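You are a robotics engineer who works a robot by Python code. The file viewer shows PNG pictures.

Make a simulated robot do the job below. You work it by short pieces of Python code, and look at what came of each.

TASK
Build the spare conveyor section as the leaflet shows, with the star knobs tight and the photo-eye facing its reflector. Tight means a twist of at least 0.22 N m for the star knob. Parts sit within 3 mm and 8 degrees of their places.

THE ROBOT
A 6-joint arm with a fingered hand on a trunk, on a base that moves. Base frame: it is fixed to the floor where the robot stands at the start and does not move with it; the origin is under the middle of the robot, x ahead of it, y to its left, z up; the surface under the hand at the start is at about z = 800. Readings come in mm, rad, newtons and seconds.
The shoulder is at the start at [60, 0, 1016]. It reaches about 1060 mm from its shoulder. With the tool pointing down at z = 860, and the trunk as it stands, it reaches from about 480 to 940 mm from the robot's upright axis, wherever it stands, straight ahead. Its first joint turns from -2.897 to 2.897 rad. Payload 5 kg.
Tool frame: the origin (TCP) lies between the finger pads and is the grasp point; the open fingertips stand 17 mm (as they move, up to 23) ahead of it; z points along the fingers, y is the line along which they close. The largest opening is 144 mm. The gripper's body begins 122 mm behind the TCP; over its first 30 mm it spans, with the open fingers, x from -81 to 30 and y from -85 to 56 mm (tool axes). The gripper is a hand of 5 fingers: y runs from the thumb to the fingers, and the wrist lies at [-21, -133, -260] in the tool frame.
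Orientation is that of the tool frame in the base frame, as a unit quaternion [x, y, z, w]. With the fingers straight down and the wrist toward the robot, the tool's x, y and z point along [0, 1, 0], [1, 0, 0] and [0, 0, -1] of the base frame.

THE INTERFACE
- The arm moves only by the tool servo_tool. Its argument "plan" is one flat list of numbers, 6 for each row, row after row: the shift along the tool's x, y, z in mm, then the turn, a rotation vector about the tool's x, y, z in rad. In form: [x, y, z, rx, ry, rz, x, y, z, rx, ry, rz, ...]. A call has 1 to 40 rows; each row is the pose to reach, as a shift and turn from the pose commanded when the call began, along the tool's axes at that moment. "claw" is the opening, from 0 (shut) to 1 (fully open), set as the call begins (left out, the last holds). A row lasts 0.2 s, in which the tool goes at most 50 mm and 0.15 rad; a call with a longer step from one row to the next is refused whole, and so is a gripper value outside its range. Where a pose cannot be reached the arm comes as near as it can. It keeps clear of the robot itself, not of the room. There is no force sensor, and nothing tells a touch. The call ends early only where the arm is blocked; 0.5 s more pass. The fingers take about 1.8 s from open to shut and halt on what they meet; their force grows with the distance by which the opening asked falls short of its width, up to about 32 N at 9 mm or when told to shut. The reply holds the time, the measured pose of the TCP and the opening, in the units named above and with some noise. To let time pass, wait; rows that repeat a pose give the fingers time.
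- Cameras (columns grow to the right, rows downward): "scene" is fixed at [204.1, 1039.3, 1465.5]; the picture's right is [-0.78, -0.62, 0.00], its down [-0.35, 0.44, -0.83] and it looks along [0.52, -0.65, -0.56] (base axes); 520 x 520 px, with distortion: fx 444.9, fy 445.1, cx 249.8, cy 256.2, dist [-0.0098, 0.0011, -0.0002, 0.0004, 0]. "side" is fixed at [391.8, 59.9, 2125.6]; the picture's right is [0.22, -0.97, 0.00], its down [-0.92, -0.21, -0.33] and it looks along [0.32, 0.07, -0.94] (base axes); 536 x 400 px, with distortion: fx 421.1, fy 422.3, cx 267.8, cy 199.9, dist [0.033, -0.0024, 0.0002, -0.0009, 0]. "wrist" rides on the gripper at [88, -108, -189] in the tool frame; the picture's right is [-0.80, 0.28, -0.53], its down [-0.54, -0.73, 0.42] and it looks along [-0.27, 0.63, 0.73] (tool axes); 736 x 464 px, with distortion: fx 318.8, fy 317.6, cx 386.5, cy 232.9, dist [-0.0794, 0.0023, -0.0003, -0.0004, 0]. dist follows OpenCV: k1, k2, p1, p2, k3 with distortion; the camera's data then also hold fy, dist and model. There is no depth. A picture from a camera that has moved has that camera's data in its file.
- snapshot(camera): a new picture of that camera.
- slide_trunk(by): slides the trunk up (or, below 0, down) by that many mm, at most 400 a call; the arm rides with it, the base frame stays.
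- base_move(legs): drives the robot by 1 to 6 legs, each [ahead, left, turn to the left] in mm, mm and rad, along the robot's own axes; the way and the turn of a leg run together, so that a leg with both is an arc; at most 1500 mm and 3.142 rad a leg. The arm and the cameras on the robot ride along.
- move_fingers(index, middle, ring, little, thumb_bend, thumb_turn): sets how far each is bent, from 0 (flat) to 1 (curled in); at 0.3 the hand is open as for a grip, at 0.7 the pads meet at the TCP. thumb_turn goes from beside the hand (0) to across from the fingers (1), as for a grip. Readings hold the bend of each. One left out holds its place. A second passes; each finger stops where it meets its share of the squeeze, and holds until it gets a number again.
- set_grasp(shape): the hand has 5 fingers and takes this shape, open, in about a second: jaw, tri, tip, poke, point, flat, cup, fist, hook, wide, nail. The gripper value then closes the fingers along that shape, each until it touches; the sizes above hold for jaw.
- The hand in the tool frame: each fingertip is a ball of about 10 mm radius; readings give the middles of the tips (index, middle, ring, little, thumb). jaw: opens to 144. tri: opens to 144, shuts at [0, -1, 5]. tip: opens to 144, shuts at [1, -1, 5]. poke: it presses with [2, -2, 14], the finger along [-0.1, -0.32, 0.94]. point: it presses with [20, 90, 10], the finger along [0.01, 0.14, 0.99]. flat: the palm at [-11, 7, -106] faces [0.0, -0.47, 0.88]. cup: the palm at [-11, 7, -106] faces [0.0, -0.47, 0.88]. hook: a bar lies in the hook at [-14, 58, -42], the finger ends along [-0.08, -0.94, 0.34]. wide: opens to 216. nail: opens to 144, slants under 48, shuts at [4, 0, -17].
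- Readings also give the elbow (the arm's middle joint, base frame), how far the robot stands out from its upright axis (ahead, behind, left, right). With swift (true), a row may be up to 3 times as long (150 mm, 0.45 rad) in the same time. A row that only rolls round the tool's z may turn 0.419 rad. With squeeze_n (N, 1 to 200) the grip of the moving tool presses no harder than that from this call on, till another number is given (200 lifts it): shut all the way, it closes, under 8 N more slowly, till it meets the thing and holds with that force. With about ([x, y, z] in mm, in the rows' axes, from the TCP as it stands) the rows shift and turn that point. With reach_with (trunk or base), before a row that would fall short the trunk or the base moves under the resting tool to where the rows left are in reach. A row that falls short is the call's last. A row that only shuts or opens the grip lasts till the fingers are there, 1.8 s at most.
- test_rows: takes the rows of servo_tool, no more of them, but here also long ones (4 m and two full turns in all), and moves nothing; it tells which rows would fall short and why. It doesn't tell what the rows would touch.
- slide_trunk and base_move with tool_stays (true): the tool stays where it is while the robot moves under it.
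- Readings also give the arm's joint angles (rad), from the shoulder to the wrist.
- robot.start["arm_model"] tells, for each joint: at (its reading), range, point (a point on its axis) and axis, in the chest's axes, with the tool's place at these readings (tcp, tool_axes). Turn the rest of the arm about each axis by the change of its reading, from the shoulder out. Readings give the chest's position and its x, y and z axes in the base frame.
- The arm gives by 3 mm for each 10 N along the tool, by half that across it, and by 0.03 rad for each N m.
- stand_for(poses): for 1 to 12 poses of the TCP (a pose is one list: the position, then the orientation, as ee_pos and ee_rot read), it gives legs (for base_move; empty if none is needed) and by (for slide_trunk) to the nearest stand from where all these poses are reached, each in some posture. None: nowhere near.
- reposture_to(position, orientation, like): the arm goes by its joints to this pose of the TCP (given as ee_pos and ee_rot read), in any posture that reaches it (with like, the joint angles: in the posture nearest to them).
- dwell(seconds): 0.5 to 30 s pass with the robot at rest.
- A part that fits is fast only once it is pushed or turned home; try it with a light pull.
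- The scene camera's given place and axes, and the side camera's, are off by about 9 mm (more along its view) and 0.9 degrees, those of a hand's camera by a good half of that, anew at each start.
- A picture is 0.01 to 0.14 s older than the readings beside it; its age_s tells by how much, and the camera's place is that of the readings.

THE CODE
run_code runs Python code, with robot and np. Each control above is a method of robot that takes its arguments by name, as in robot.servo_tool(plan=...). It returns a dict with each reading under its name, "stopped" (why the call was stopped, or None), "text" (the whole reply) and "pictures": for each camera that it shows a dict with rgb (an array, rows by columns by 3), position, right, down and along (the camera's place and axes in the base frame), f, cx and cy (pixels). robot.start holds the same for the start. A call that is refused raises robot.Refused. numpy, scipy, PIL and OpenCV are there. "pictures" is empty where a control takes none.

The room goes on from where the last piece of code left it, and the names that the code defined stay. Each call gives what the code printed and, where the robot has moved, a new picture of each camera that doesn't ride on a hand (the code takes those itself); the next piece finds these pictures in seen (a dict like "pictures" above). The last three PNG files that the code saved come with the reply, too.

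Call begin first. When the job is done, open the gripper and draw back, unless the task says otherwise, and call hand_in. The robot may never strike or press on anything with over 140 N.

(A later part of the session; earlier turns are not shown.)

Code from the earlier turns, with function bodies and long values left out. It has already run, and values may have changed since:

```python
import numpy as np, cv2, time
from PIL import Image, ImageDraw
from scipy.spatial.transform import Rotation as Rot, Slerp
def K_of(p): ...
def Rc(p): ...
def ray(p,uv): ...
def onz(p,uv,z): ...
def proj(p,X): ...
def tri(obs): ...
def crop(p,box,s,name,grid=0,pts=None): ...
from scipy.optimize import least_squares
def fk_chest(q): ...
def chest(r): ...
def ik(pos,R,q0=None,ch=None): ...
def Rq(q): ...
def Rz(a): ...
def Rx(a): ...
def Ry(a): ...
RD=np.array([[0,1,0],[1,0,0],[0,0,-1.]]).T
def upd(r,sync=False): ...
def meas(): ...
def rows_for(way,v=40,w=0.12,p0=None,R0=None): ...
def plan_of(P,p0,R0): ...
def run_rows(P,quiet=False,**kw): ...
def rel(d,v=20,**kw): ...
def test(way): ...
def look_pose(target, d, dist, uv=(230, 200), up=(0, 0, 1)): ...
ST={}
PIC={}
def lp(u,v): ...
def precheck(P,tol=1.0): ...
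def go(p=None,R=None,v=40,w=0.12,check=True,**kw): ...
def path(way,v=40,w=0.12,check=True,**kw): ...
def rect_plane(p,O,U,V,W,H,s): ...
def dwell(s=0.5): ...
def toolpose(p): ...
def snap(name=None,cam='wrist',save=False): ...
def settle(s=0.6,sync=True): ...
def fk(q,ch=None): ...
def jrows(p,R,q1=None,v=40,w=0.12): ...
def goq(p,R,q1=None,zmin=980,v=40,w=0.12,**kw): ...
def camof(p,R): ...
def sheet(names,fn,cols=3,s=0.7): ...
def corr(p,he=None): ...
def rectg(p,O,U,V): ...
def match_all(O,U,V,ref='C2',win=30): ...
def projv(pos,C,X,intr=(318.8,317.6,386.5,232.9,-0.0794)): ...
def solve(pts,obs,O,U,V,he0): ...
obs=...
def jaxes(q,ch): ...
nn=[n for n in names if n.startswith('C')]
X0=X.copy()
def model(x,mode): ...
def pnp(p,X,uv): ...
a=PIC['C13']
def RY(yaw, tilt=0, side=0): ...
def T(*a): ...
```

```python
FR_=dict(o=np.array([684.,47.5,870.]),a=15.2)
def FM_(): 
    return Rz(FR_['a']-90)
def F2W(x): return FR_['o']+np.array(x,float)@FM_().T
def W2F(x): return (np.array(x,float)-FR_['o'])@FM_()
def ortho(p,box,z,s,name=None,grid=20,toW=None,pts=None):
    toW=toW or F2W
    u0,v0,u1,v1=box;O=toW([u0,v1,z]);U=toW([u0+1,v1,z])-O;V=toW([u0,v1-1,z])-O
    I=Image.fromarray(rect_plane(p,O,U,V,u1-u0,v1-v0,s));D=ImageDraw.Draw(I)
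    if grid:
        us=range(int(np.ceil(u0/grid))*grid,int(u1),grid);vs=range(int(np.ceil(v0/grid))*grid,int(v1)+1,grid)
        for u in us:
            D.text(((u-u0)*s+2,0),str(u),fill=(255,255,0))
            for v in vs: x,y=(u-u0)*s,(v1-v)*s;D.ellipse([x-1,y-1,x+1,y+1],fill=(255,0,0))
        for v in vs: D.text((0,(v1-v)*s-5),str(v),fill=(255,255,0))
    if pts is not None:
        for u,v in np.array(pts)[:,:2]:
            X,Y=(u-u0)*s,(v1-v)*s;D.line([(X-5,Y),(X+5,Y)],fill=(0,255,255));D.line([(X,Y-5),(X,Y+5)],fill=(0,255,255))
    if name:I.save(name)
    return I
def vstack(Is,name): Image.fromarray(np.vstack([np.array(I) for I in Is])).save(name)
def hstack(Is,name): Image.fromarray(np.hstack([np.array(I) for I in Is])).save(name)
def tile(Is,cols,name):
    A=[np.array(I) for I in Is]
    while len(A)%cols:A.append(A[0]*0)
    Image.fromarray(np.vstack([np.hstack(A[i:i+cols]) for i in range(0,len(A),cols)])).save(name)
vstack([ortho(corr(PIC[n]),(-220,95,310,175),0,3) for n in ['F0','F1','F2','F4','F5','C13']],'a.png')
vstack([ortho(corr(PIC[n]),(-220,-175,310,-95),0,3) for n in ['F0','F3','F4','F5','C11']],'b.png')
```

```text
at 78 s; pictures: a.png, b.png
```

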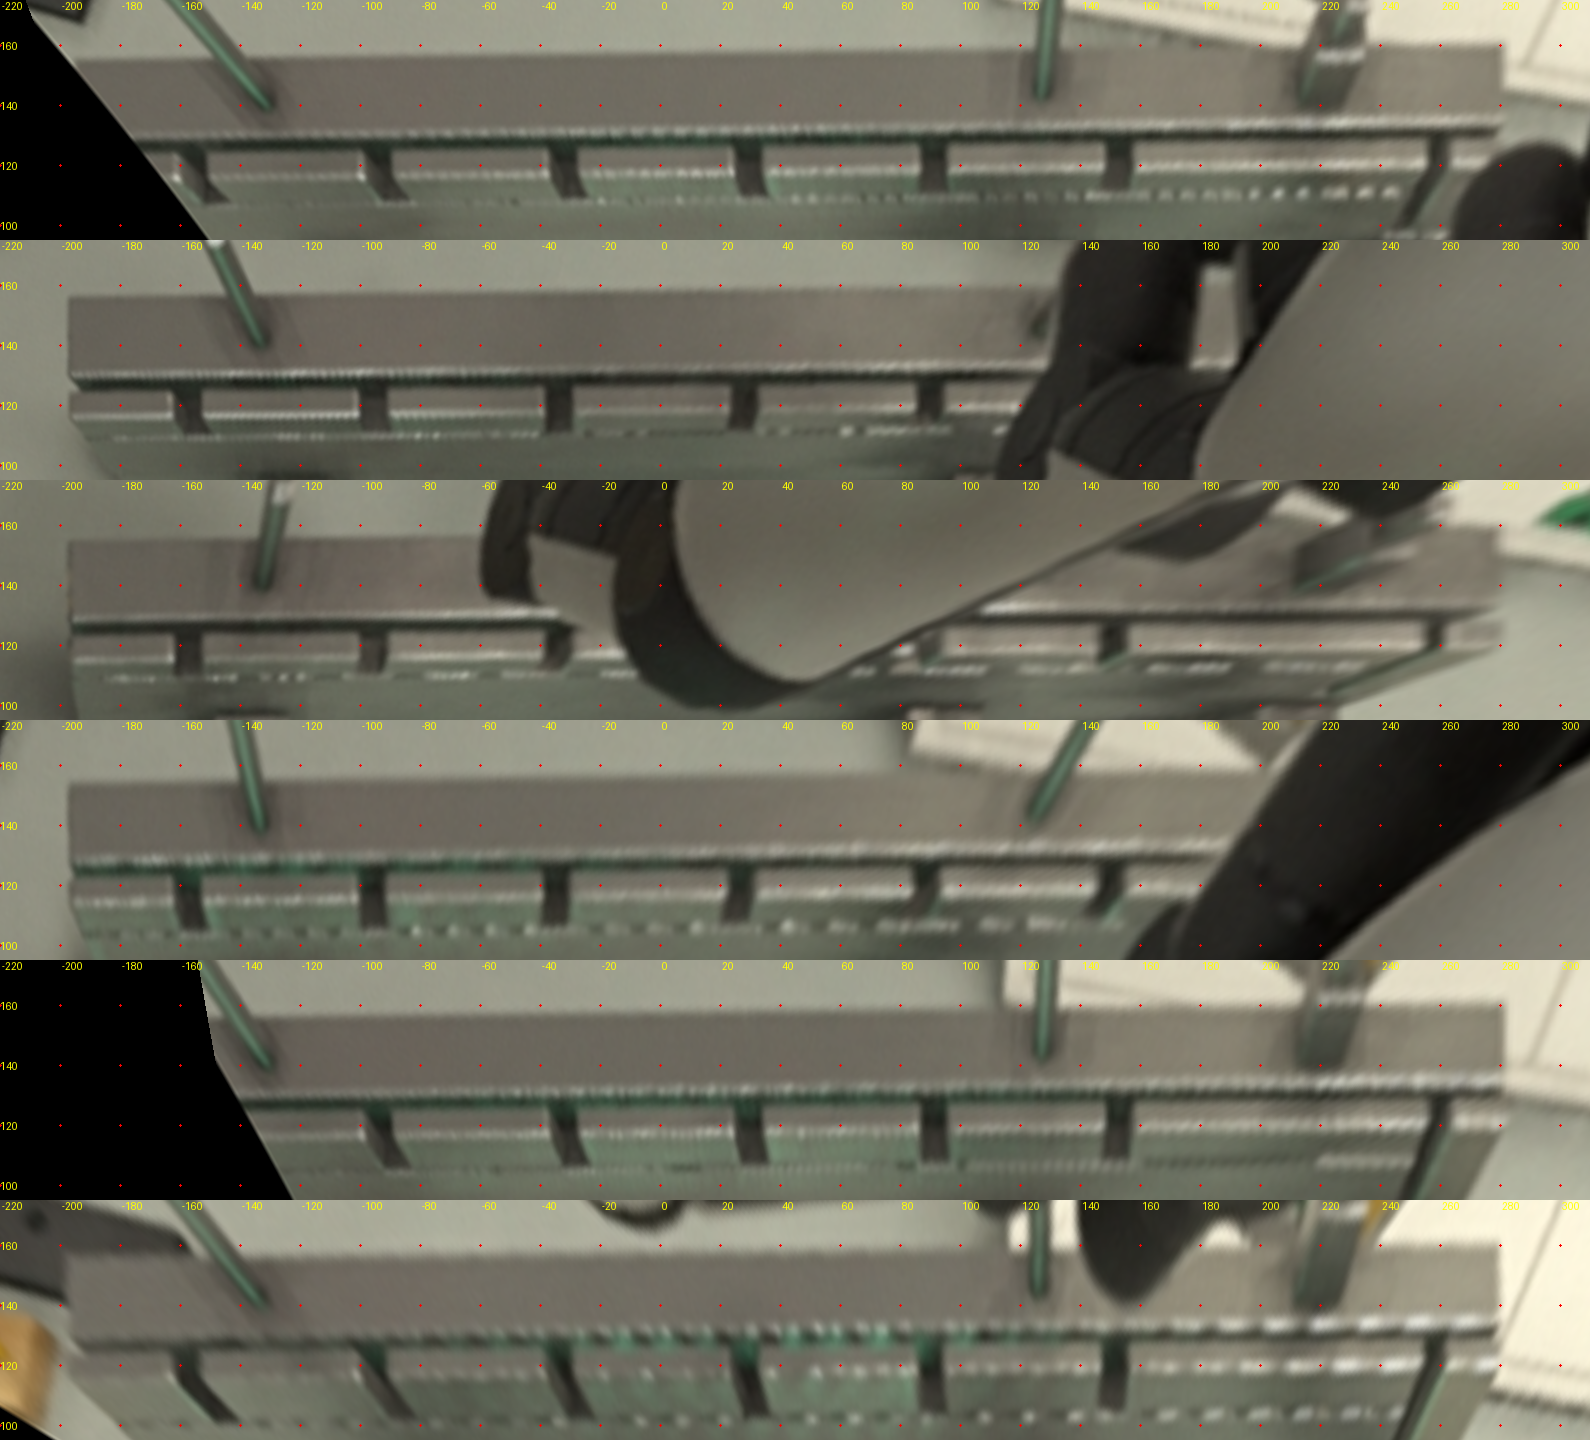

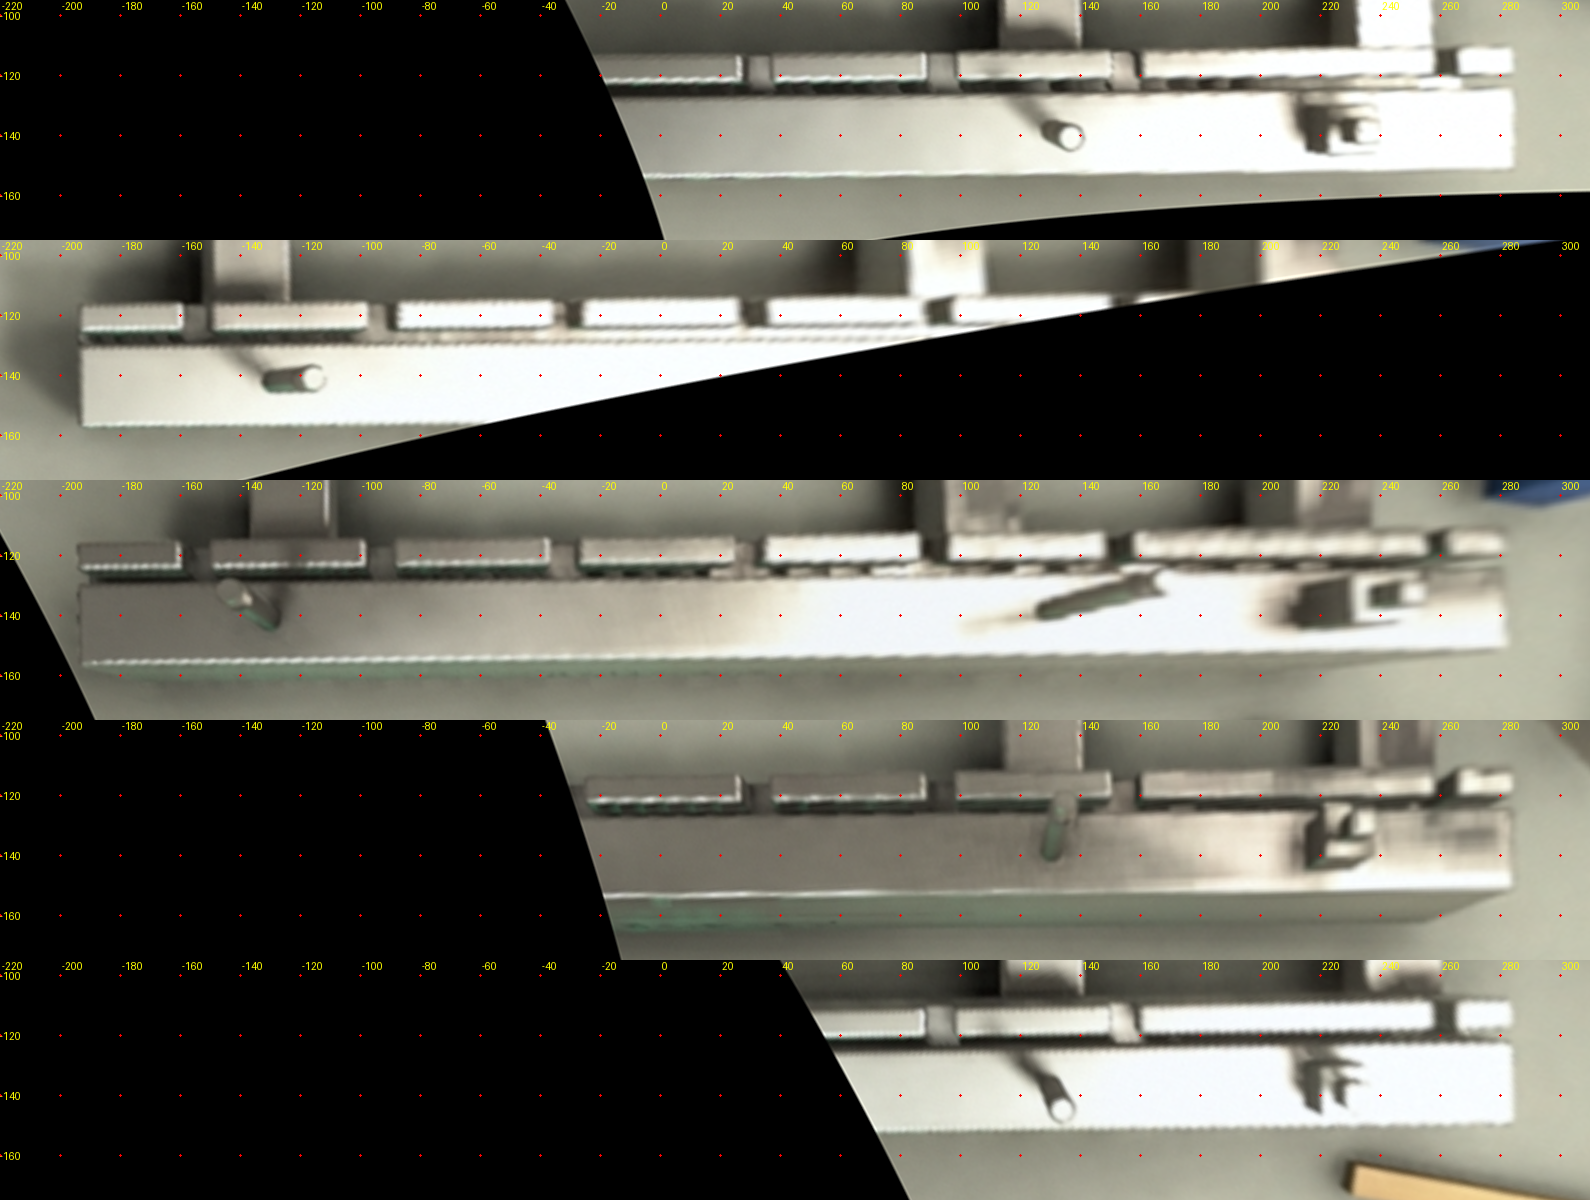

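```python
FR_['o']=F2W([-1.2,2,0]);FR_['a']=15.85
for n,p,yaw in [('R0',(600,330,1000),20),('R1',(600,480,990),35),('R2',(540,600,990),60),('R3',(700,560,1000),40),('R4',(830,380,1000),25)]:
    goq(np.array(p,float),RY(yaw));settle();snap(n)
sheet(['R%d'%i for i in range(5)],'sheet.png',2,1.0)
```

```text
at [ 599.4  332.3 1000.9] err [-0.6  2.3  0.9] [ 0.2  0.  -0. ] w 0.0 q [-0.56  0.16  0.    1.73 -0.4   0.72  0.16] t 82.2
at [597.2 481.3 990.4] err [-2.8  1.3  0.4] [-0.2  0.1 -0.2] w 0.0 q [-0.72  0.42  0.    1.42 -0.31  0.78 -0.02] t 84.2
at [536.3 601.3 989.5] err [-3.7  1.3 -0.5] [-0.2  0.1  0.5] w 0.0 q [-0.84  0.59  0.    1.16 -0.05  0.89 -0.55] t 86.0
at [ 701.4  558.2 1001.4] err [ 1.4 -1.8  1.4] [-0.2 -0.1  0.2] w 0.0 q [-0.69  0.94  0.    0.54 -0.31  1.18 -0.34] t 88.1
at [ 828.4  379.  1000.5] err [-1.6 -1.   0.5] [0.5 0.4 0.2] w 0.0 q [-0.43  1.    0.    0.45 -0.33  1.23 -0.35] t 90.4
at 91 s; pictures: scene, side, sheet.png
```

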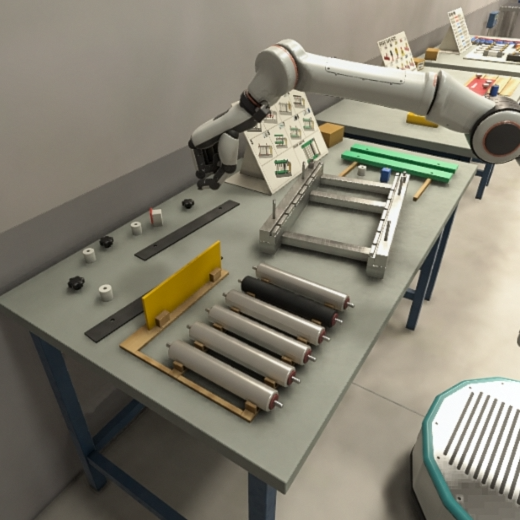

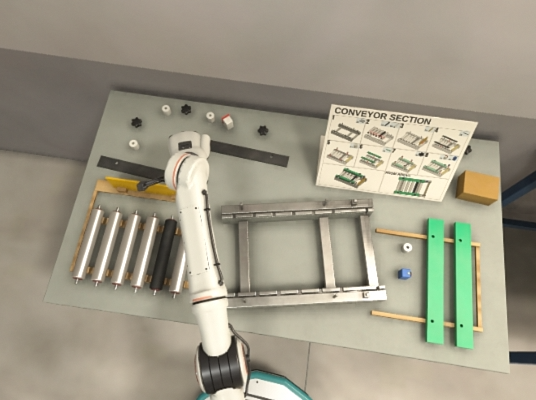

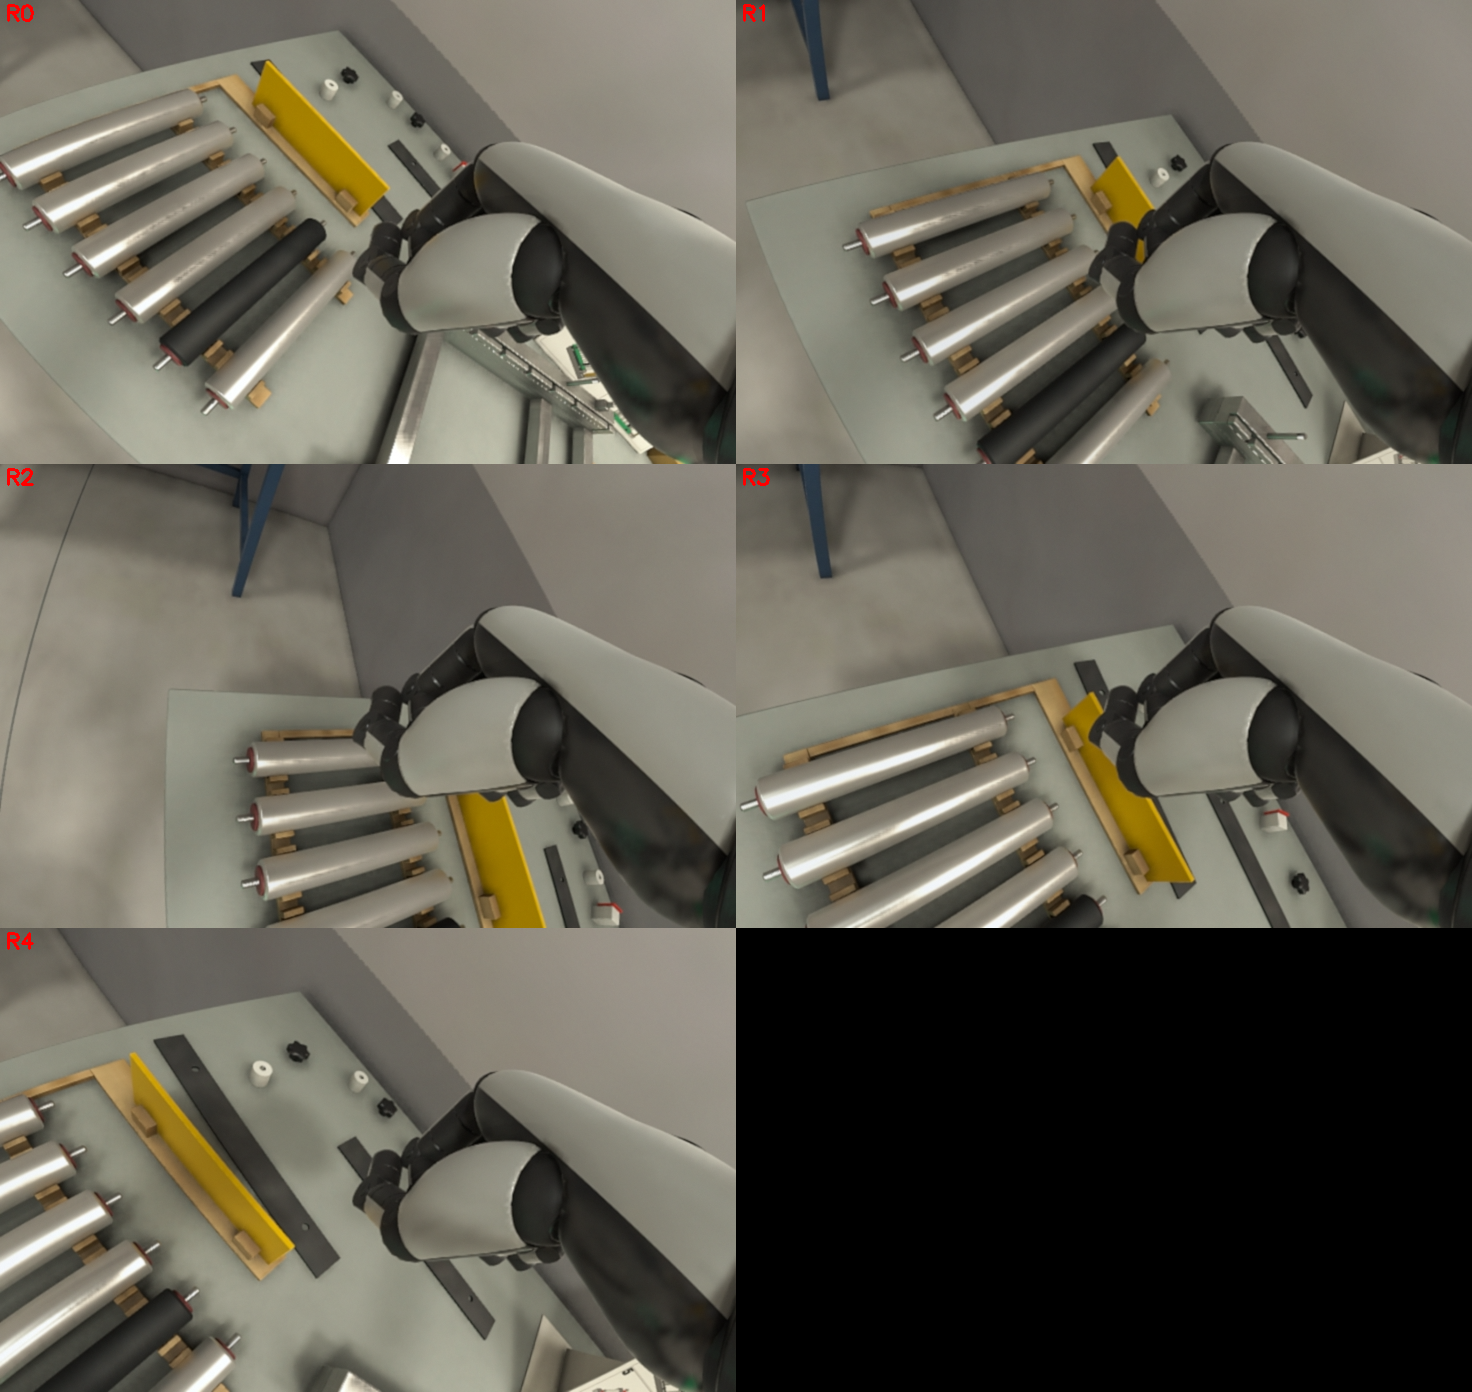

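```python
print('r2 near tip',*T('R0',(25,227),'R1',(136,301),'R2',(239,355),'R3',(29,412)))
print('r3 near tip',*T('R0',(66,273),'R1',(167,358),'R2',(244,420)))
print('r4 near tip',*T('R0',(110,322),'R1',(199,417)))
print('r6 near tip',*T('R0',(204,411),'F3',(22,301)))
print('r6 far tip',*T('R4',(238,409),'F3',(219,150),'F2',(150,196)))
print('r1 far tip',*T('R4',(52,177),'R3',(278,252),'R0',(206,99)))
print('table FL',*T('R4',(302,64),'R3',(436,161),'R0',(339,30),'R1',(435,115)))
print('table NL',*T('R2',(169,225),'R1',(11,203)))
print('plate top L',*T('R4',(133,125),'R0',(268,61),'R1',(382,157),'R3',(354,229)))
print('plate top R',*T('R4',(293,320),'R0',(387,189),'F2',(180,105),'R3',(456,416)))
def Wv(x): return np.array([x[1],-x[0],x[2]],float)
hstack([ortho(corr(PIC[n]),(-720,430,-330,780),826,2,toW=Wv) for n in ['R0','R3']],'a.png')
hstack([ortho(corr(PIC[n]),(-720,430,-330,780),826,2,toW=Wv) for n in ['R1','R4']],'b.png')
```

```text
r2 near tip [463.293 587.207 830.051] [0.98, 0.25, 0.99, 1.8]
r3 near tip [468.512 527.495 830.97 ] [1.08, 0.47, 0.76]
r4 near tip [472.336 468.228 827.969] [0.87, 0.89]
r6 near tip [482.295 350.469 822.547] [1.24, 1.29]
r6 far tip [733.442 367.395 825.857] [1.64, 1.62, 0.64]
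r1 far tip [709.776 665.339 827.839] [1.32, 1.09, 0.93]
table FL [1155.052  799.559  793.019] [0.7, 1.68, 1.41, 0.51]
table NL [387.69  740.929 788.008] [0.15, 0.17]
plate top L [785.353 651.471 891.18 ] [0.73, 1.68, 0.39, 2.34]
plate top R [804.211 406.933 890.805] [1.38, 0.89, 1.62, 1.03]
at 91 s; pictures: a.png, b.png
```

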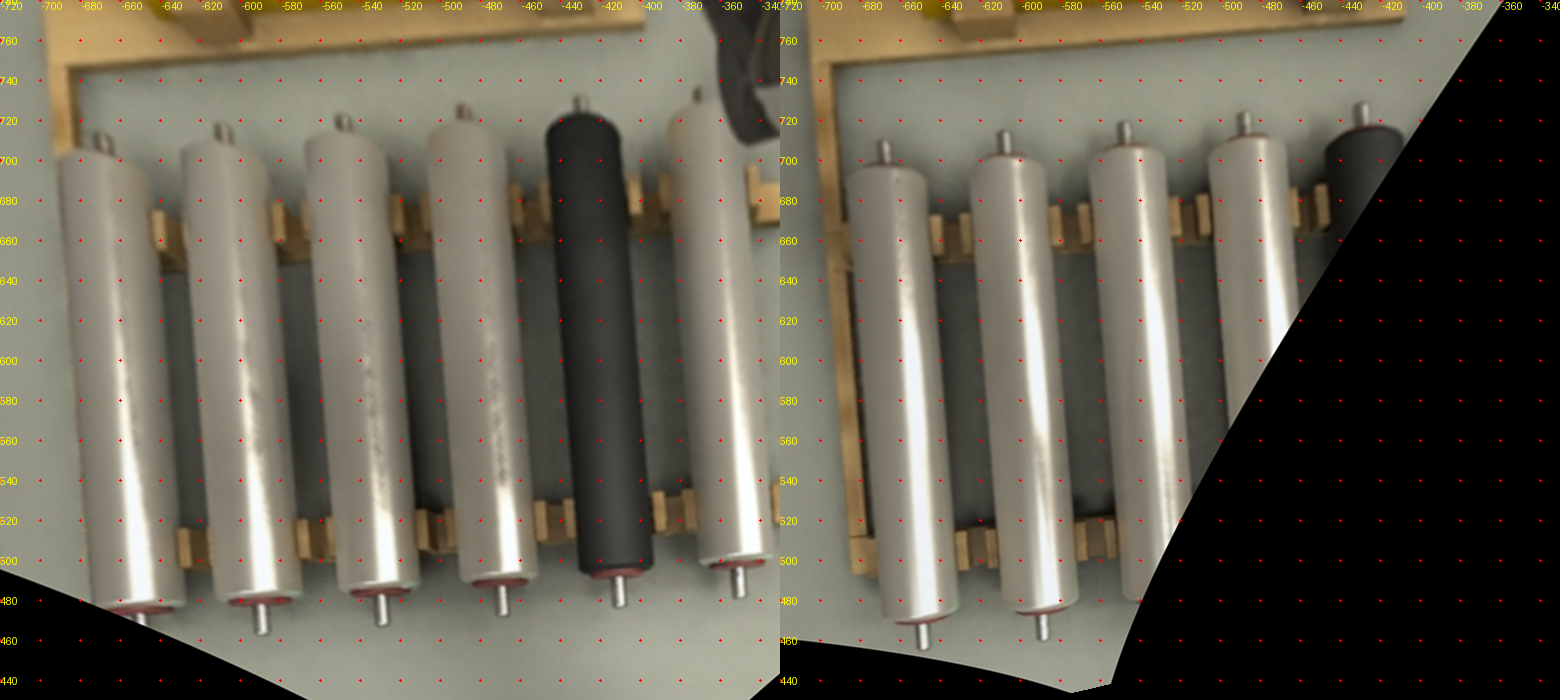

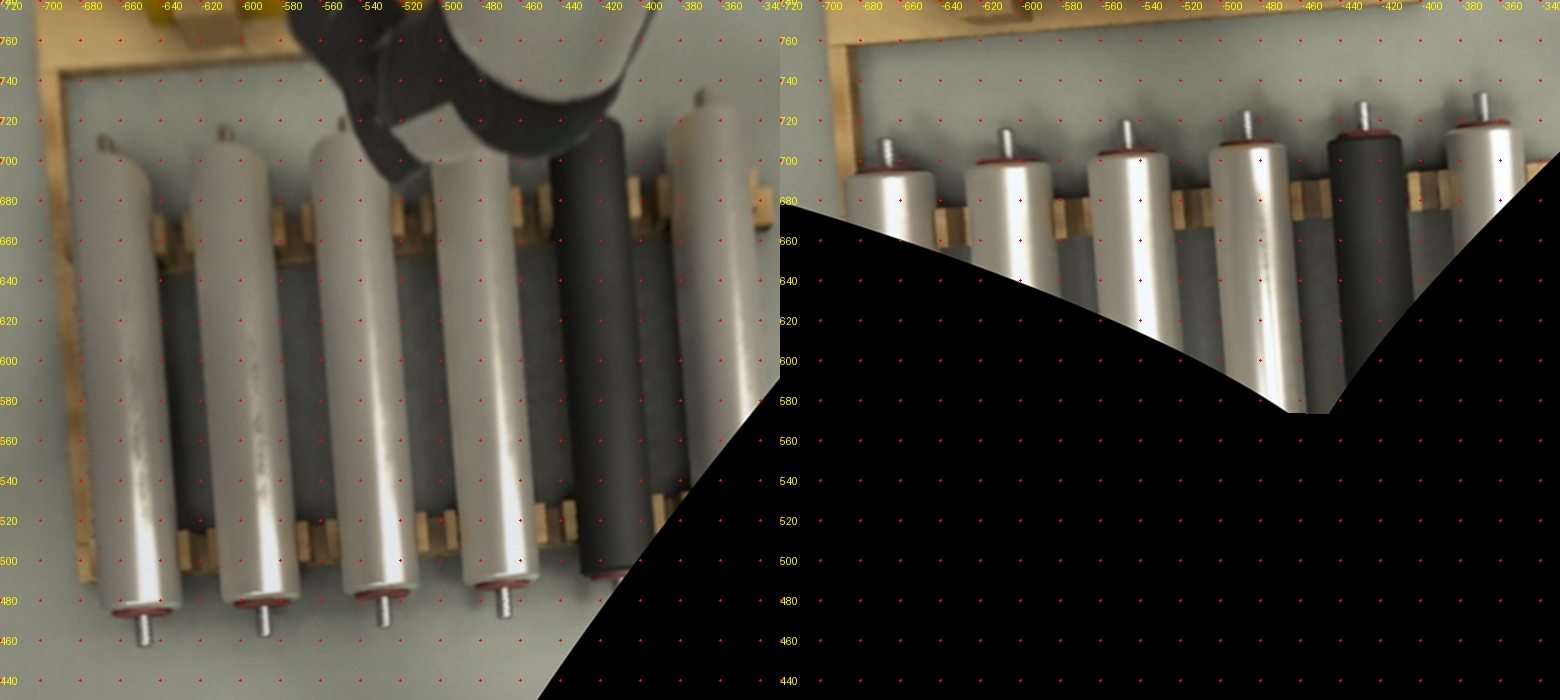

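```python
def claw(c,**kw):
    r=robot.servo_tool(plan=[0,0,0,0,0,0],claw=c,**kw);ST['r']=r;return r
goq(np.array([560,560,1050.]),RY(60));settle()
TIPS={};ims=[];ims2=[]
for sh in ['jaw','tri','tip','nail']:
    upd(robot.set_grasp(shape=sh))
    for c in [0.6,0.4,0.3,0.2,0.1,0.0]:
        r=claw(c);r=dwell();TIPS[sh,c]=r['fingertips']
        print(sh,c,r['width'],r['fingertips'],r['bend'])
        if c in(0.3,0.0):
            a=snap('H%s%d'%(sh,c*10));ims.append(crop(a,(250,130,620,400),1.05,None))
            b=snap(cam='scene');u,v=proj(b,ST['p']+[0,0,60]);ims2.append(crop(b,(u-65,v-65,u+65,v+75),3,None))
tile(ims,4,'a.png');tile(ims2,4,'b.png')
```

```text
at [ 558.7  564.5 1049.3] err [-1.3  4.5 -0.7] [-0.1 -0.2 -0.4] w 0.0 q [-0.77  0.52  0.    1.11 -0.07  1.03 -0.62] t 93.3
jaw 0.6 86.4 [[8.2, 54.1, 6.3], [-14.6, 53.2, 5.8], [-39.2, 54.3, 0.3], [-60.3, 56.8, -16.2], [-0.4, -54.5, 4.4]] [0.46, 0.46, 0.46, 0.46, 0.46, 0.99]
jaw 0.4 58.4 [[9.4, 38.7, 5.6], [-14.8, 39.7, 6.7], [-38.7, 39.8, 1.6], [-60.2, 41.8, -17.1], [-0.2, -39.8, 4.4]] [0.54, 0.54, 0.54, 0.54, 0.53, 1.0]
jaw 0.3 43.8 [[8.8, 32.3, 6.0], [-14.5, 32.6, 4.3], [-39.5, 33.1, 0.4], [-60.3, 34.4, -16.8], [-0.6, -32.2, 3.9]] [0.58, 0.58, 0.58, 0.58, 0.58, 1.0]
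jaw 0.2 27.6 [[9.5, 23.3, 6.2], [-14.4, 25.0, 5.9], [-39.3, 26.3, 1.6], [-61.0, 28.3, -16.6], [-0.4, -25.9, 4.9]] [0.62, 0.62, 0.62, 0.62, 0.63, 1.0]
jaw 0.1 15.2 [[8.0, 17.4, 4.8], [-15.0, 18.1, 6.2], [-38.6, 17.6, 1.2], [-60.8, 20.7, -16.5], [0.2, -18.5, 3.9]] [0.66, 0.66, 0.66, 0.66, 0.66, 1.0]
jaw 0.0 0.0 [[8.4, 8.2, 4.6], [-16.7, 3.6, 3.7], [-38.8, 6.2, 1.2], [-60.5, 10.5, -17.1], [0.2, -3.1, 2.6]] [0.7, 0.71, 0.71, 0.71, 0.71, 1.0]
tri 0.6 86.9 [[12.2, 54.1, 5.8], [-11.9, 53.4, 6.2], [-35.0, -9.5, -78.2], [-51.3, -10.8, -86.8], [0.1, -54.6, 4.4]] [0.45, 0.46, 0.95, 0.96, 0.46, 0.99]
tri 0.4 58.1 [[12.0, 38.2, 5.5], [-11.6, 39.7, 4.9], [-35.0, -9.5, -78.2], [-52.2, -11.4, -86.4], [-0.8, -39.9, 3.6]] [0.54, 0.54, 0.95, 0.96, 0.54, 1.0]
tri 0.3 43.2 [[12.4, 30.3, 5.3], [-12.4, 31.6, 6.1], [-34.8, -9.3, -79.1], [-52.2, -10.8, -87.1], [0.3, -32.8, 4.6]] [0.58, 0.58, 0.95, 0.96, 0.58, 1.0]
tri 0.2 27.4 [[12.0, 23.3, 6.5], [-13.2, 23.6, 5.3], [-35.2, -10.0, -77.6], [-52.2, -10.8, -87.1], [0.7, -25.9, 3.9]] [0.62, 0.62, 0.95, 0.96, 0.62, 1.0]
tri 0.1 15.4 [[12.4, 16.3, 6.5], [-11.4, 17.3, 6.3], [-35.0, -9.6, -78.9], [-51.5, -11.0, -88.1], [-0.1, -18.3, 3.4]] [0.66, 0.66, 0.95, 0.96, 0.65, 1.0]
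tri 0.0 0.0 [[11.7, 5.5, 6.6], [-11.6, 2.8, 4.2], [-35.6, -9.2, -88.7], [-51.8, -9.5, -96.4], [1.4, -4.0, 2.7]] [0.7, 0.71, 0.99, 1.0, 0.7, 1.0]
tip 0.6 85.2 [[-0.3, 51.9, 5.9], [-11.7, -5.9, -66.8], [-35.2, -10.7, -77.4], [-51.9, -11.9, -87.2], [-0.4, -55.4, 5.3]] [0.46, 0.93, 0.95, 0.96, 0.47, 1.0]
tip 0.4 56.6 [[-0.9, 39.2, 5.6], [-11.7, -5.9, -66.8], [-36.8, -9.7, -79.8], [-50.8, -12.5, -88.8], [-0.4, -39.4, 3.4]] [0.53, 0.93, 0.95, 0.96, 0.54, 1.0]
tip 0.3 43.3 [[0.2, 30.3, 5.3], [-12.1, -4.5, -66.6], [-35.8, -10.3, -79.0], [-52.5, -10.7, -88.2], [0.2, -33.2, 4.2]] [0.58, 0.93, 0.95, 0.96, 0.58, 1.0]
tip 0.2 26.9 [[-0.5, 23.6, 5.7], [-12.1, -4.5, -66.6], [-35.3, -9.7, -77.2], [-50.8, -11.0, -87.7], [0.4, -25.7, 4.6]] [0.62, 0.93, 0.95, 0.96, 0.62, 1.0]
tip 0.1 12.6 [[0.7, 17.1, 6.3], [-11.0, -4.8, -66.7], [-34.9, -11.2, -78.1], [-51.9, -11.9, -88.0], [-0.1, -18.4, 4.4]] [0.65, 0.93, 0.95, 0.96, 0.66, 1.0]
tip 0.0 0.0 [[1.9, 6.0, 6.4], [-12.2, -4.7, -78.7], [-36.1, -8.6, -88.7], [-52.0, -8.5, -95.9], [-1.6, -7.9, 3.9]] [0.7, 0.98, 1.0, 1.0, 0.7, 1.0]
nail 0.6 85.8 [[-0.7, 52.3, 6.2], [-12.1, -4.8, -67.0], [-35.2, -9.9, -78.0], [-52.3, -12.3, -87.2], [0.5, -54.4, 5.1]] [0.46, 0.93, 0.95, 0.96, 0.46, 1.0]
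nail 0.4 57.6 [[-0.2, 38.7, -6.7], [-12.7, -5.0, -66.5], [-35.2, -9.9, -78.0], [-52.5, -10.8, -88.1], [1.4, -39.5, -8.6]] [0.59, 0.93, 0.95, 0.96, 0.48, 1.0]
nail 0.3 42.1 [[2.1, 31.5, -15.7], [-12.7, -5.0, -66.5], [-35.0, -10.1, -78.8], [-52.5, -10.8, -88.1], [2.8, -32.8, -17.6]] [0.69, 0.93, 0.95, 0.96, 0.48, 1.0]
nail 0.2 29.9 [[3.2, 25.0, -16.0], [-11.6, -6.0, -67.1], [-35.0, -10.1, -78.8], [-52.5, -10.8, -88.1], [2.5, -26.9, -16.9]] [0.71, 0.93, 0.95, 0.96, 0.48, 1.0]
nail 0.1 14.7 [[4.5, 18.2, -16.5], [-12.0, -6.3, -67.5], [-35.0, -10.1, -78.8], [-50.4, -12.3, -87.3], [3.2, -19.2, -17.2]] [0.73, 0.93, 0.95, 0.96, 0.51, 1.0]
nail 0.0 0.0 [[5.8, 6.5, -17.2], [-11.3, -5.6, -78.6], [-35.1, -8.6, -88.7], [-52.3, -9.1, -96.4], [3.5, -8.5, -18.9]] [0.76, 0.98, 1.0, 1.0, 0.58, 1.0]
at 142 s; pictures: scene, side, a.png, b.png
```

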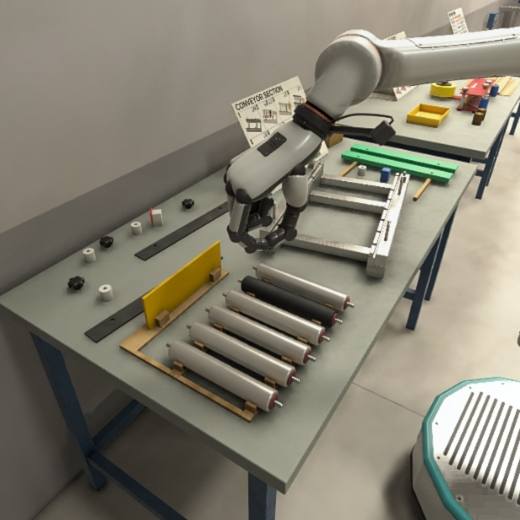

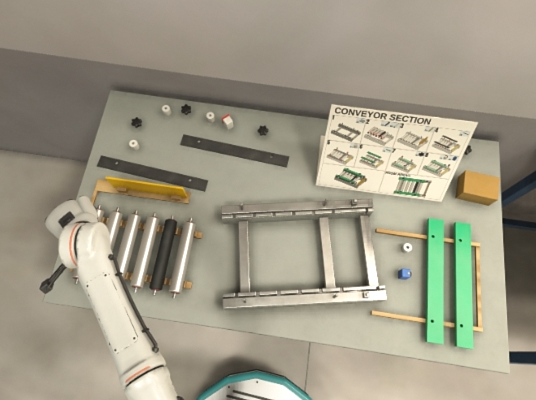

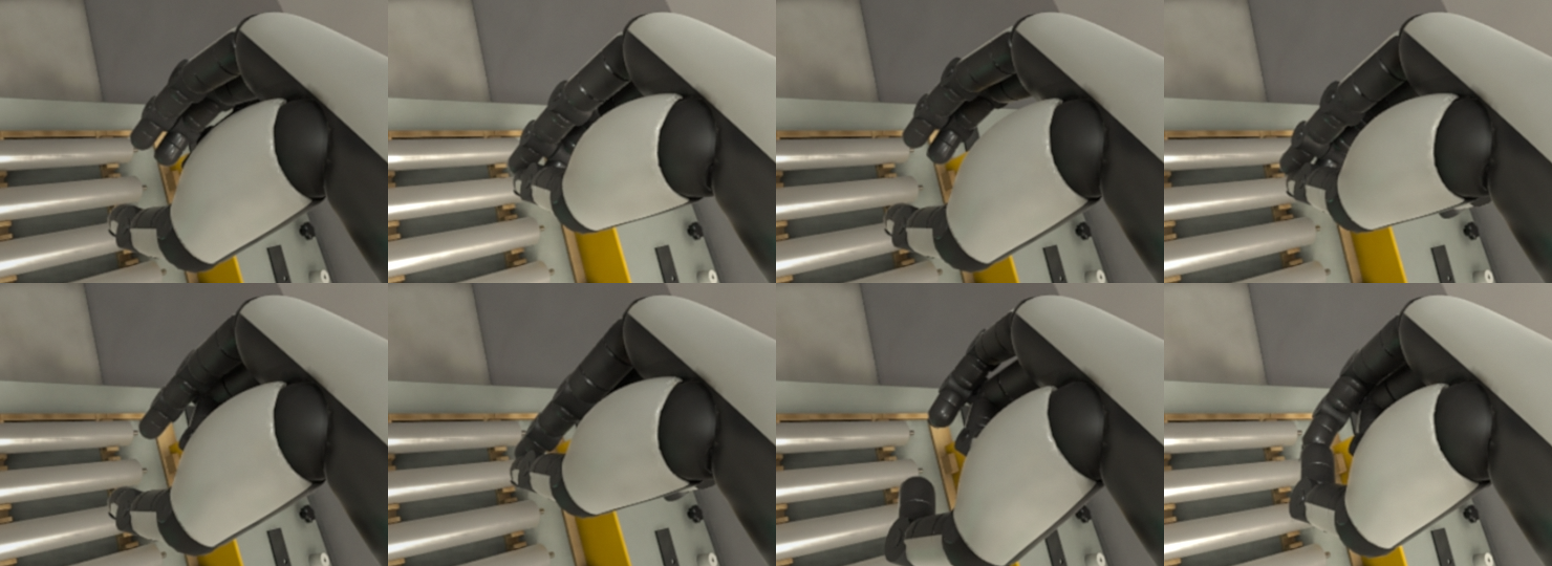

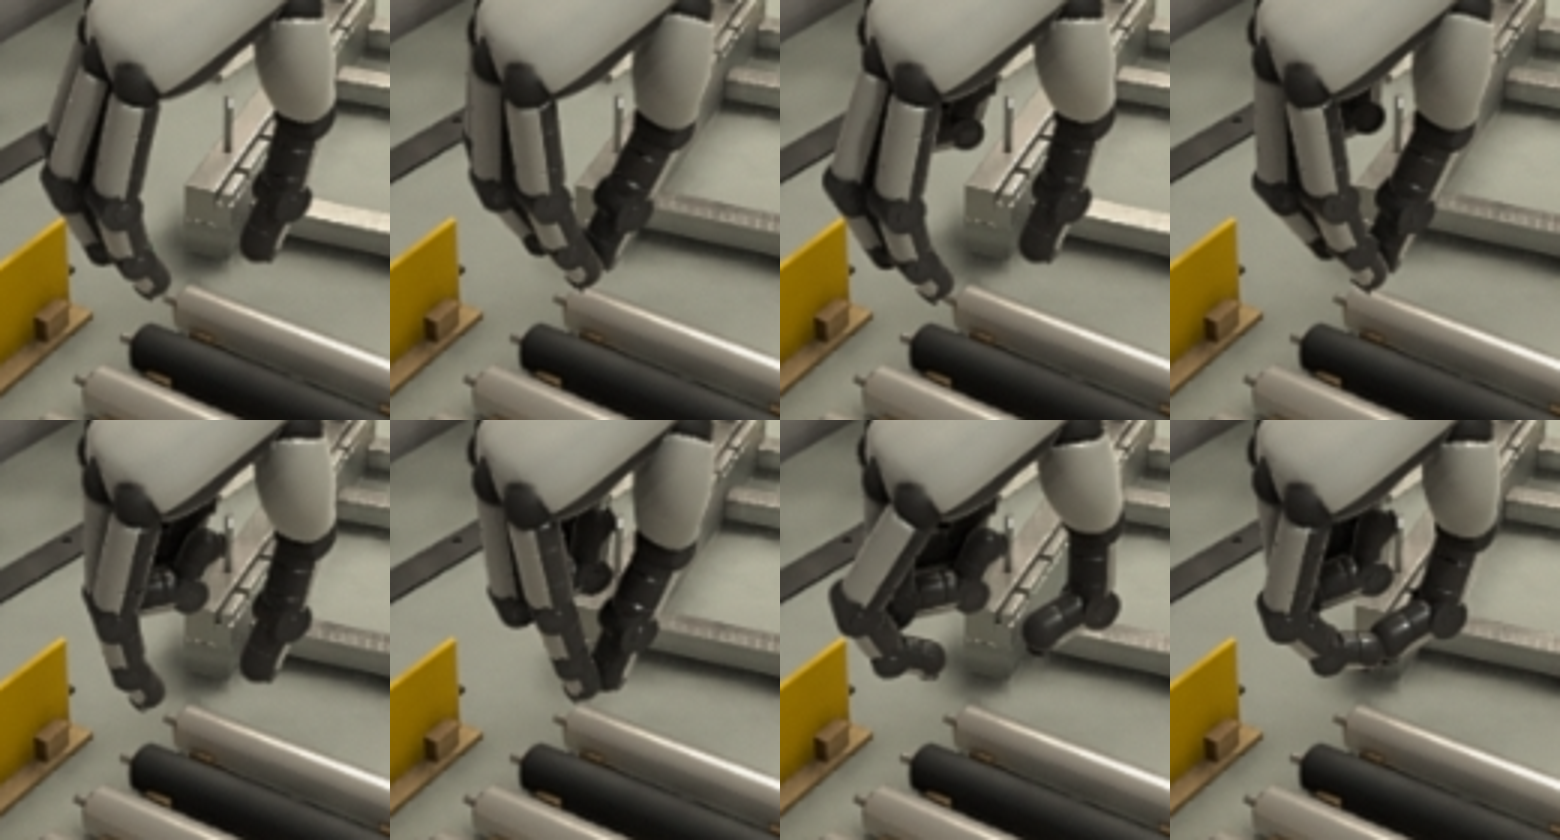

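```python
near=np.array([(459,647),(463.5,588),(468,528.5),(473,468.5),(477,410.5),(481.5,350.5)]);far=np.array([(711,667),(716,607),(720,547),(725,487),(729,429),(734,369)])
RK=[np.r_[(a+b)/2,826.] for a,b in zip(near,far)];RKA=np.degrees(np.arctan2(*(far-near).mean(0)[::-1]));print(RK,RKA)
NU=[-155,-93,-31,31,93,155]
def chs(dx=0,dy=0,dz=0):
    return np.array([dx,dy,1016.+dz]),np.eye(3)
for base in [(0,0,0),(0,-150,0),(50,-100,100)]:
  print('base',base)
  for i in [5,0]:
    for tilt in [-15,15]:
      for dz in [0,150]:
        q,e=ik(RK[i]+[0,0,dz],RY(RKA+90,tilt),[-.5,.5,0,1.3,.6,.9,-1.2],chs(*base));print('pick',i,tilt,dz,q.round(2),round(e,1))
  for i in [5,0]:
    for tilt in [-15,15]:
        q,e=ik(F2W([NU[i],0,0]),RY(FR_['a']+90,tilt),[0.2,.5,0,1.3,1,1.2,-1.5],chs(*base));print('place',i,tilt,q.round(2),round(e,1))
```

```text
[array([585., 657., 826.]), array([589.75, 597.5 , 826.  ]), array([594.  , 537.75, 826.  ]), array([599.  , 477.75, 826.  ]), array([603.  , 419.75, 826.  ]), array([607.75, 359.75, 826.  ])] 4.271265756309112
base (0, 0, 0)
pick 5 -15 0 [-0.48  0.72  0.    1.31  0.1   1.17 -1.69] 0.0
pick 5 -15 150 [-0.48  0.62  0.    1.1  -0.08  1.53 -1.69] 0.0
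pick 5 15 0 [-0.28  0.7   0.    1.53  0.76  1.23 -2.37] 0.0
pick 5 15 150 [-0.28  0.52  0.    1.42  0.58  1.41 -2.15] 0.0
pick 0 -15 0 [-0.83  1.34  0.    0.21 -0.14  1.48 -1.29] 36.3
pick 0 -15 150 [-0.82  1.16  0.    0.21 -0.21  1.64 -1.3 ] 58.5
pick 0 15 0 [-0.69  1.08  0.    0.85  0.72  1.02 -1.77] 0.0
pick 0 15 150 [-0.69  0.98  0.    0.65  0.49  1.24 -1.56] 0.0
place 5 -15 [ 0.21  0.95  0.    0.79 -0.29  1.93 -2.71] 0.0
place 5 15 [ 0.36  1.26  0.    0.4  -0.2   2.47 -3.  ] 30.5
place 0 -15 [-0.23  0.64  0.    1.32 -0.01  1.45 -2.18] 0.0
place 0 15 [-0.02  0.78  0.    1.27  0.33  1.76 -2.64] 0.0
base (0, -150, 0)
pick 5 -15 0 [-0.67  1.02  0.    0.79 -0.03  1.35 -1.47] 0.0
pick 5 -15 150 [-0.67  1.14  0.    0.21 -0.3   1.92 -1.56] 1.4
pick 5 15 0 [-0.5   0.85  0.    1.26  0.81  1.1  -2.1 ] 0.0
pick 5 15 150 [-0.5   0.7   0.    1.13  0.6   1.27 -1.88] 0.0
pick 0 -15 0 [-0.94  1.37  0.    0.21 -0.05  1.18 -1.09] 119.5
pick 0 -15 150 [-0.94  1.2   0.    0.21 -0.11  1.32 -1.1 ] 138.3
pick 0 15 0 [-0.84  1.44  0.    0.21  0.54  0.98 -1.38] 48.0
pick 0 15 150 [-0.84  1.26  0.    0.21  0.43  1.1  -1.28] 60.1
place 5 -15 [ 0.    0.88  0.    0.92 -0.17  1.76 -2.46] 0.0
place 5 15 [ 0.18  1.19  0.    0.54 -0.02  2.29 -2.82] 0.0
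place 0 -15 [-0.44  0.81  0.    1.04 -0.03  1.48 -1.95] 0.0
place 0 15 [-0.25  0.84  0.    1.16  0.47  1.59 -2.41] 0.0
base (50, -100, 100)
pick 5 -15 0 [-0.65  0.88  0.    1.28  0.2   0.94 -1.53] 0.0
pick 5 -15 150 [-0.65  0.71  0.    1.2   0.03  1.23 -1.49] 0.0
pick 5 15 0 [-0.46  0.85  0.    1.55  1.05  1.   -2.44] 0.0
pick 5 15 150 [-0.46  0.6   0.    1.55  0.82  1.1  -2.17] 0.0
pick 0 -15 0 [-0.95  1.48  0.    0.21 -0.06  1.2  -1.11] 65.9
pick 0 -15 150 [-0.95  1.3   0.    0.21 -0.14  1.39 -1.12] 74.0
pick 0 15 0 [-0.83  1.45  0.    0.4   0.67  0.94 -1.56] 0.0
pick 0 15 150 [-0.83  1.26  0.    0.39  0.49  1.1  -1.41] 0.0
place 5 -15 [ 0.08  0.82  0.    1.29 -0.02  1.43 -2.51] 0.0
place 5 15 [ 0.26  1.11  0.    0.94  0.08  2.02 -2.94] 0.0
place 0 -15 [-0.41  0.72  0.    1.46  0.16  1.13 -2.02] 0.0
place 0 15 [-0.19  0.82  0.    1.47  0.59  1.43 -2.63] 0.0
at 142 s; pictures: none, as the robot has not moved
```

```python
lib6=r'''
from scipy.ndimage import map_coordinates
def pj(p,X):
    X=np.atleast_2d(np.array(X,float));Y=(X-p['position'])@Rc(p);x=Y[:,0]/Y[:,2];y=Y[:,1]/Y[:,2];r2=x*x+y*y;d=p['dist']
    k=1+d[0]*r2+d[1]*r2*r2
    uv=np.c_[(x*k+2*d[2]*x*y+d[3]*(r2+2*x*x))*p['f']+p['cx'],(y*k+d[2]*(r2+2*y*y)+2*d[3]*x*y)*p['fy']+p['cy']]
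    uv[(Y[:,2]<5)|(r2>3.5)]=-100
    return uv
def unit(a): a=np.array(a,float);return a/np.linalg.norm(a,axis=-1,keepdims=True)
def seg(A,B,n=10,m=0.05):
    A=np.array(A,float);B=np.array(B,float);t=np.linspace(m,1-m,n)[:,None]
    return A+(B-A)*t,np.repeat(unit(B-A)[None],n,0)
def cyl(c,A,B,r,n=10,m=0.03,sides=(1,-1)):
    P,Tn=seg(A,B,n,m);a=Tn[0];d=P-c;d=d-np.outer(d@a,a);D=np.linalg.norm(d,axis=1)[:,None];d=d/D;nn=np.cross(a,d)
    return np.vstack([P+r*(s*nn*np.sqrt(1-(r/D)**2)-d*r/D) for s in sides]),np.vstack([Tn for s in sides])
def circ(C,a,r,n=16,c=None,a0=0,a1=360):
    # angle 0 points to the camera c
    a=unit(a);e=(np.array(c,float)-C) if c is not None else np.array([1,.1,.01]);e=unit(e-a*(e@a));f=np.cross(a,e)
    t=np.radians(np.linspace(a0,a1,n,endpoint=(a1-a0<360)))[:,None]
    return C+r*(np.cos(t)*e+np.sin(t)*f),-np.sin(t)*e+np.cos(t)*f
def cat(*L): return np.vstack([l[0] for l in L]),np.vstack([l[1] for l in L])
def polymask(*polys):
    M=np.zeros((464,736),np.uint8)
    for p in polys: cv2.fillPoly(M,[np.array(p,np.int32)],1)
    return M
def find_edges(p,P,Tn,rng,mask=None,thr=4):
    if 'f32' not in p: p['f32']=cv2.GaussianBlur(p['rgb'].astype('f4'),(0,0),0.6)
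    im=p['f32'];H,W=im.shape[:2]
    uv=pj(p,P);t=pj(p,P+Tn*.2)-uv;t=t/(np.linalg.norm(t,axis=1)[:,None]+1e-9);n=np.c_[-t[:,1],t[:,0]]
    s=np.arange(-rng-.5,rng+.51,.25);prof=0
    for o in(-1,0,1):
        g=uv[:,None]+n[:,None]*s[None,:,None]+t[:,None]*o
        prof=prof+np.stack([map_coordinates(im[...,k],[g[...,1],g[...,0]],order=1,mode='nearest') for k in range(3)],-1)/3
    G=np.linalg.norm(prof[:,4:]-prof[:,:-4],axis=2)/1.732;ss=s[2:-2]
    pk=np.zeros_like(G,bool);pk[:,1:-1]=(G[:,1:-1]>=G[:,:-2])&(G[:,1:-1]>=G[:,2:])
    sc=np.sqrt(G)*pk*np.exp(-.5*(ss/(rng*.8))**2);k=sc.argmax(1);i=np.arange(len(k));k=np.clip(k,1,len(ss)-2)
    a,b,c=G[i,k-1],G[i,k],G[i,k+1];off=ss[k]+.25*np.clip(.5*(a-c)/(a-2*b+c-1e-9),-1,1)
    ok=(b>thr)&(sc.max(1)>0)&(uv[:,0]>3)&(uv[:,0]<W-4)&(uv[:,1]>3)&(uv[:,1]<H-4)
    if mask is not None:
        ui=np.clip(uv.round().astype(int),0,[W-1,H-1]);ok&=mask[ui[:,1],ui[:,0]]==0
    return uv+n*off[:,None],n,ok
def efit(views,model,x0,sig,masks=None,rngs=(6,4,2.5,2),thr=4,prior=None):
    # model(x,i,p)->(P,T)
    x0=np.array(x0,float);x=x0.copy();sig=np.array(sig,float);masks=masks or [None]*len(views)
    for rng in rngs:
        E=[find_edges(p,*model(x,i,p),rng,masks[i],thr) for i,p in enumerate(views)]
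        def f(x):
            return np.concatenate([((pj(p,model(x,i,p)[0])-E[i][0])*E[i][1]).sum(1)[E[i][2]] for i,p in enumerate(views)])
        def g(x):
            r=f(x);c=max(.4,rng/6);r=np.sign(r)*c*np.sqrt(np.log1p((r/c)**2))
            return np.r_[r/.6,(x-x0)/sig]
        s=least_squares(g,x,x_scale=sig,max_nfev=25);x=s.x
    r=f(x);sd=np.sqrt(np.diag(np.linalg.inv(s.jac.T@s.jac)))
    return x,dict(n=len(r),med=round(float(np.median(np.abs(r))),2) if len(r) else -1,sd=sd.round(2),E=E)
def overlay(p,P,box=None,s=3,name=None,E=None,pad=25,P2=None):
    uv=pj(p,P);H,W=p['rgb'].shape[:2];v=uv[(uv[:,0]>0)&(uv[:,0]<W)&(uv[:,1]>0)&(uv[:,1]<H)]
    if box is None: box=(max(0,v[:,0].min()-pad),max(0,v[:,1].min()-pad),min(W,v[:,0].max()+pad),min(H,v[:,1].max()+pad))
    box=[int(b) for b in box];I=crop(p,box,s,None);D=ImageDraw.Draw(I)
    def dots(uv,col,r=1):
        for u,w in uv:
            X=(u-box[0]+.5)*s;Y=(w-box[1]+.5)*s;D.ellipse([X-r,Y-r,X+r,Y+r],fill=col)
    if E is not None: dots(E[0][E[2]],(255,0,0))
    dots(uv,(0,255,255))
    if P2 is not None: dots(pj(p,P2),(255,0,255))
    if name:I.save(name)
    return I
def shot(name=None,s=0.6,sync=True):
    dwell(s);p=snap(name)
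    if sync:
        ST['p']=ST['p']+sync*(p['tp']-ST['p']);ST['R']=Rot.from_rotvec(sync*Rot.from_matrix(p['tR']@ST['R'].T).as_rotvec()).as_matrix()@ST['R']
    return corr(p)
'''
open('lib6.py','w').write(lib6); exec(lib6)
upd(robot.set_grasp(shape='tri'));claw(0.33)
GR=np.array([0,0,2.5])
R=RY(RKA+90,12)
goq(RK[5]+[0,0,130]-R@GR,R,zmin=940);a=shot('p6a')
go(RK[5]+[0,0,50]-R@GR,R);b=shot('p6b')
def rollerP(c,cam,d,r=18.5,ends=True):
    L=[cyl(cam,c-d*108,c+d*108,r,40)]
    if ends:
        for s in(-1,1): L.append(cyl(cam,c+d*s*114,c+d*s*125,3.5,4))
    return cat(*L)
d=Rz(RKA)[:,0]
vstack([overlay(p,np.vstack([rollerP(RK[i],p['position'],d)[0] for i in(4,5)]),(130,100,660,464),2.2) for p in(a,b)],'a.png')
```

```text
at [609.1 359.  962. ] err [ 1.3 -0.2  3.6] [ 0.3 -0.2  0.3] w 48.6 q [-0.29  0.52  0.    1.41  0.54  1.39 -2.13] t 146.7
at [605.  357.8 877.2] err [-2.8 -1.4 -1.2] [-0.1  0.1  0.1] w 48.6 q [-0.29  0.61  0.    1.5   0.64  1.26 -2.23] t 148.3
at 149 s; pictures: scene, side, a.png
```

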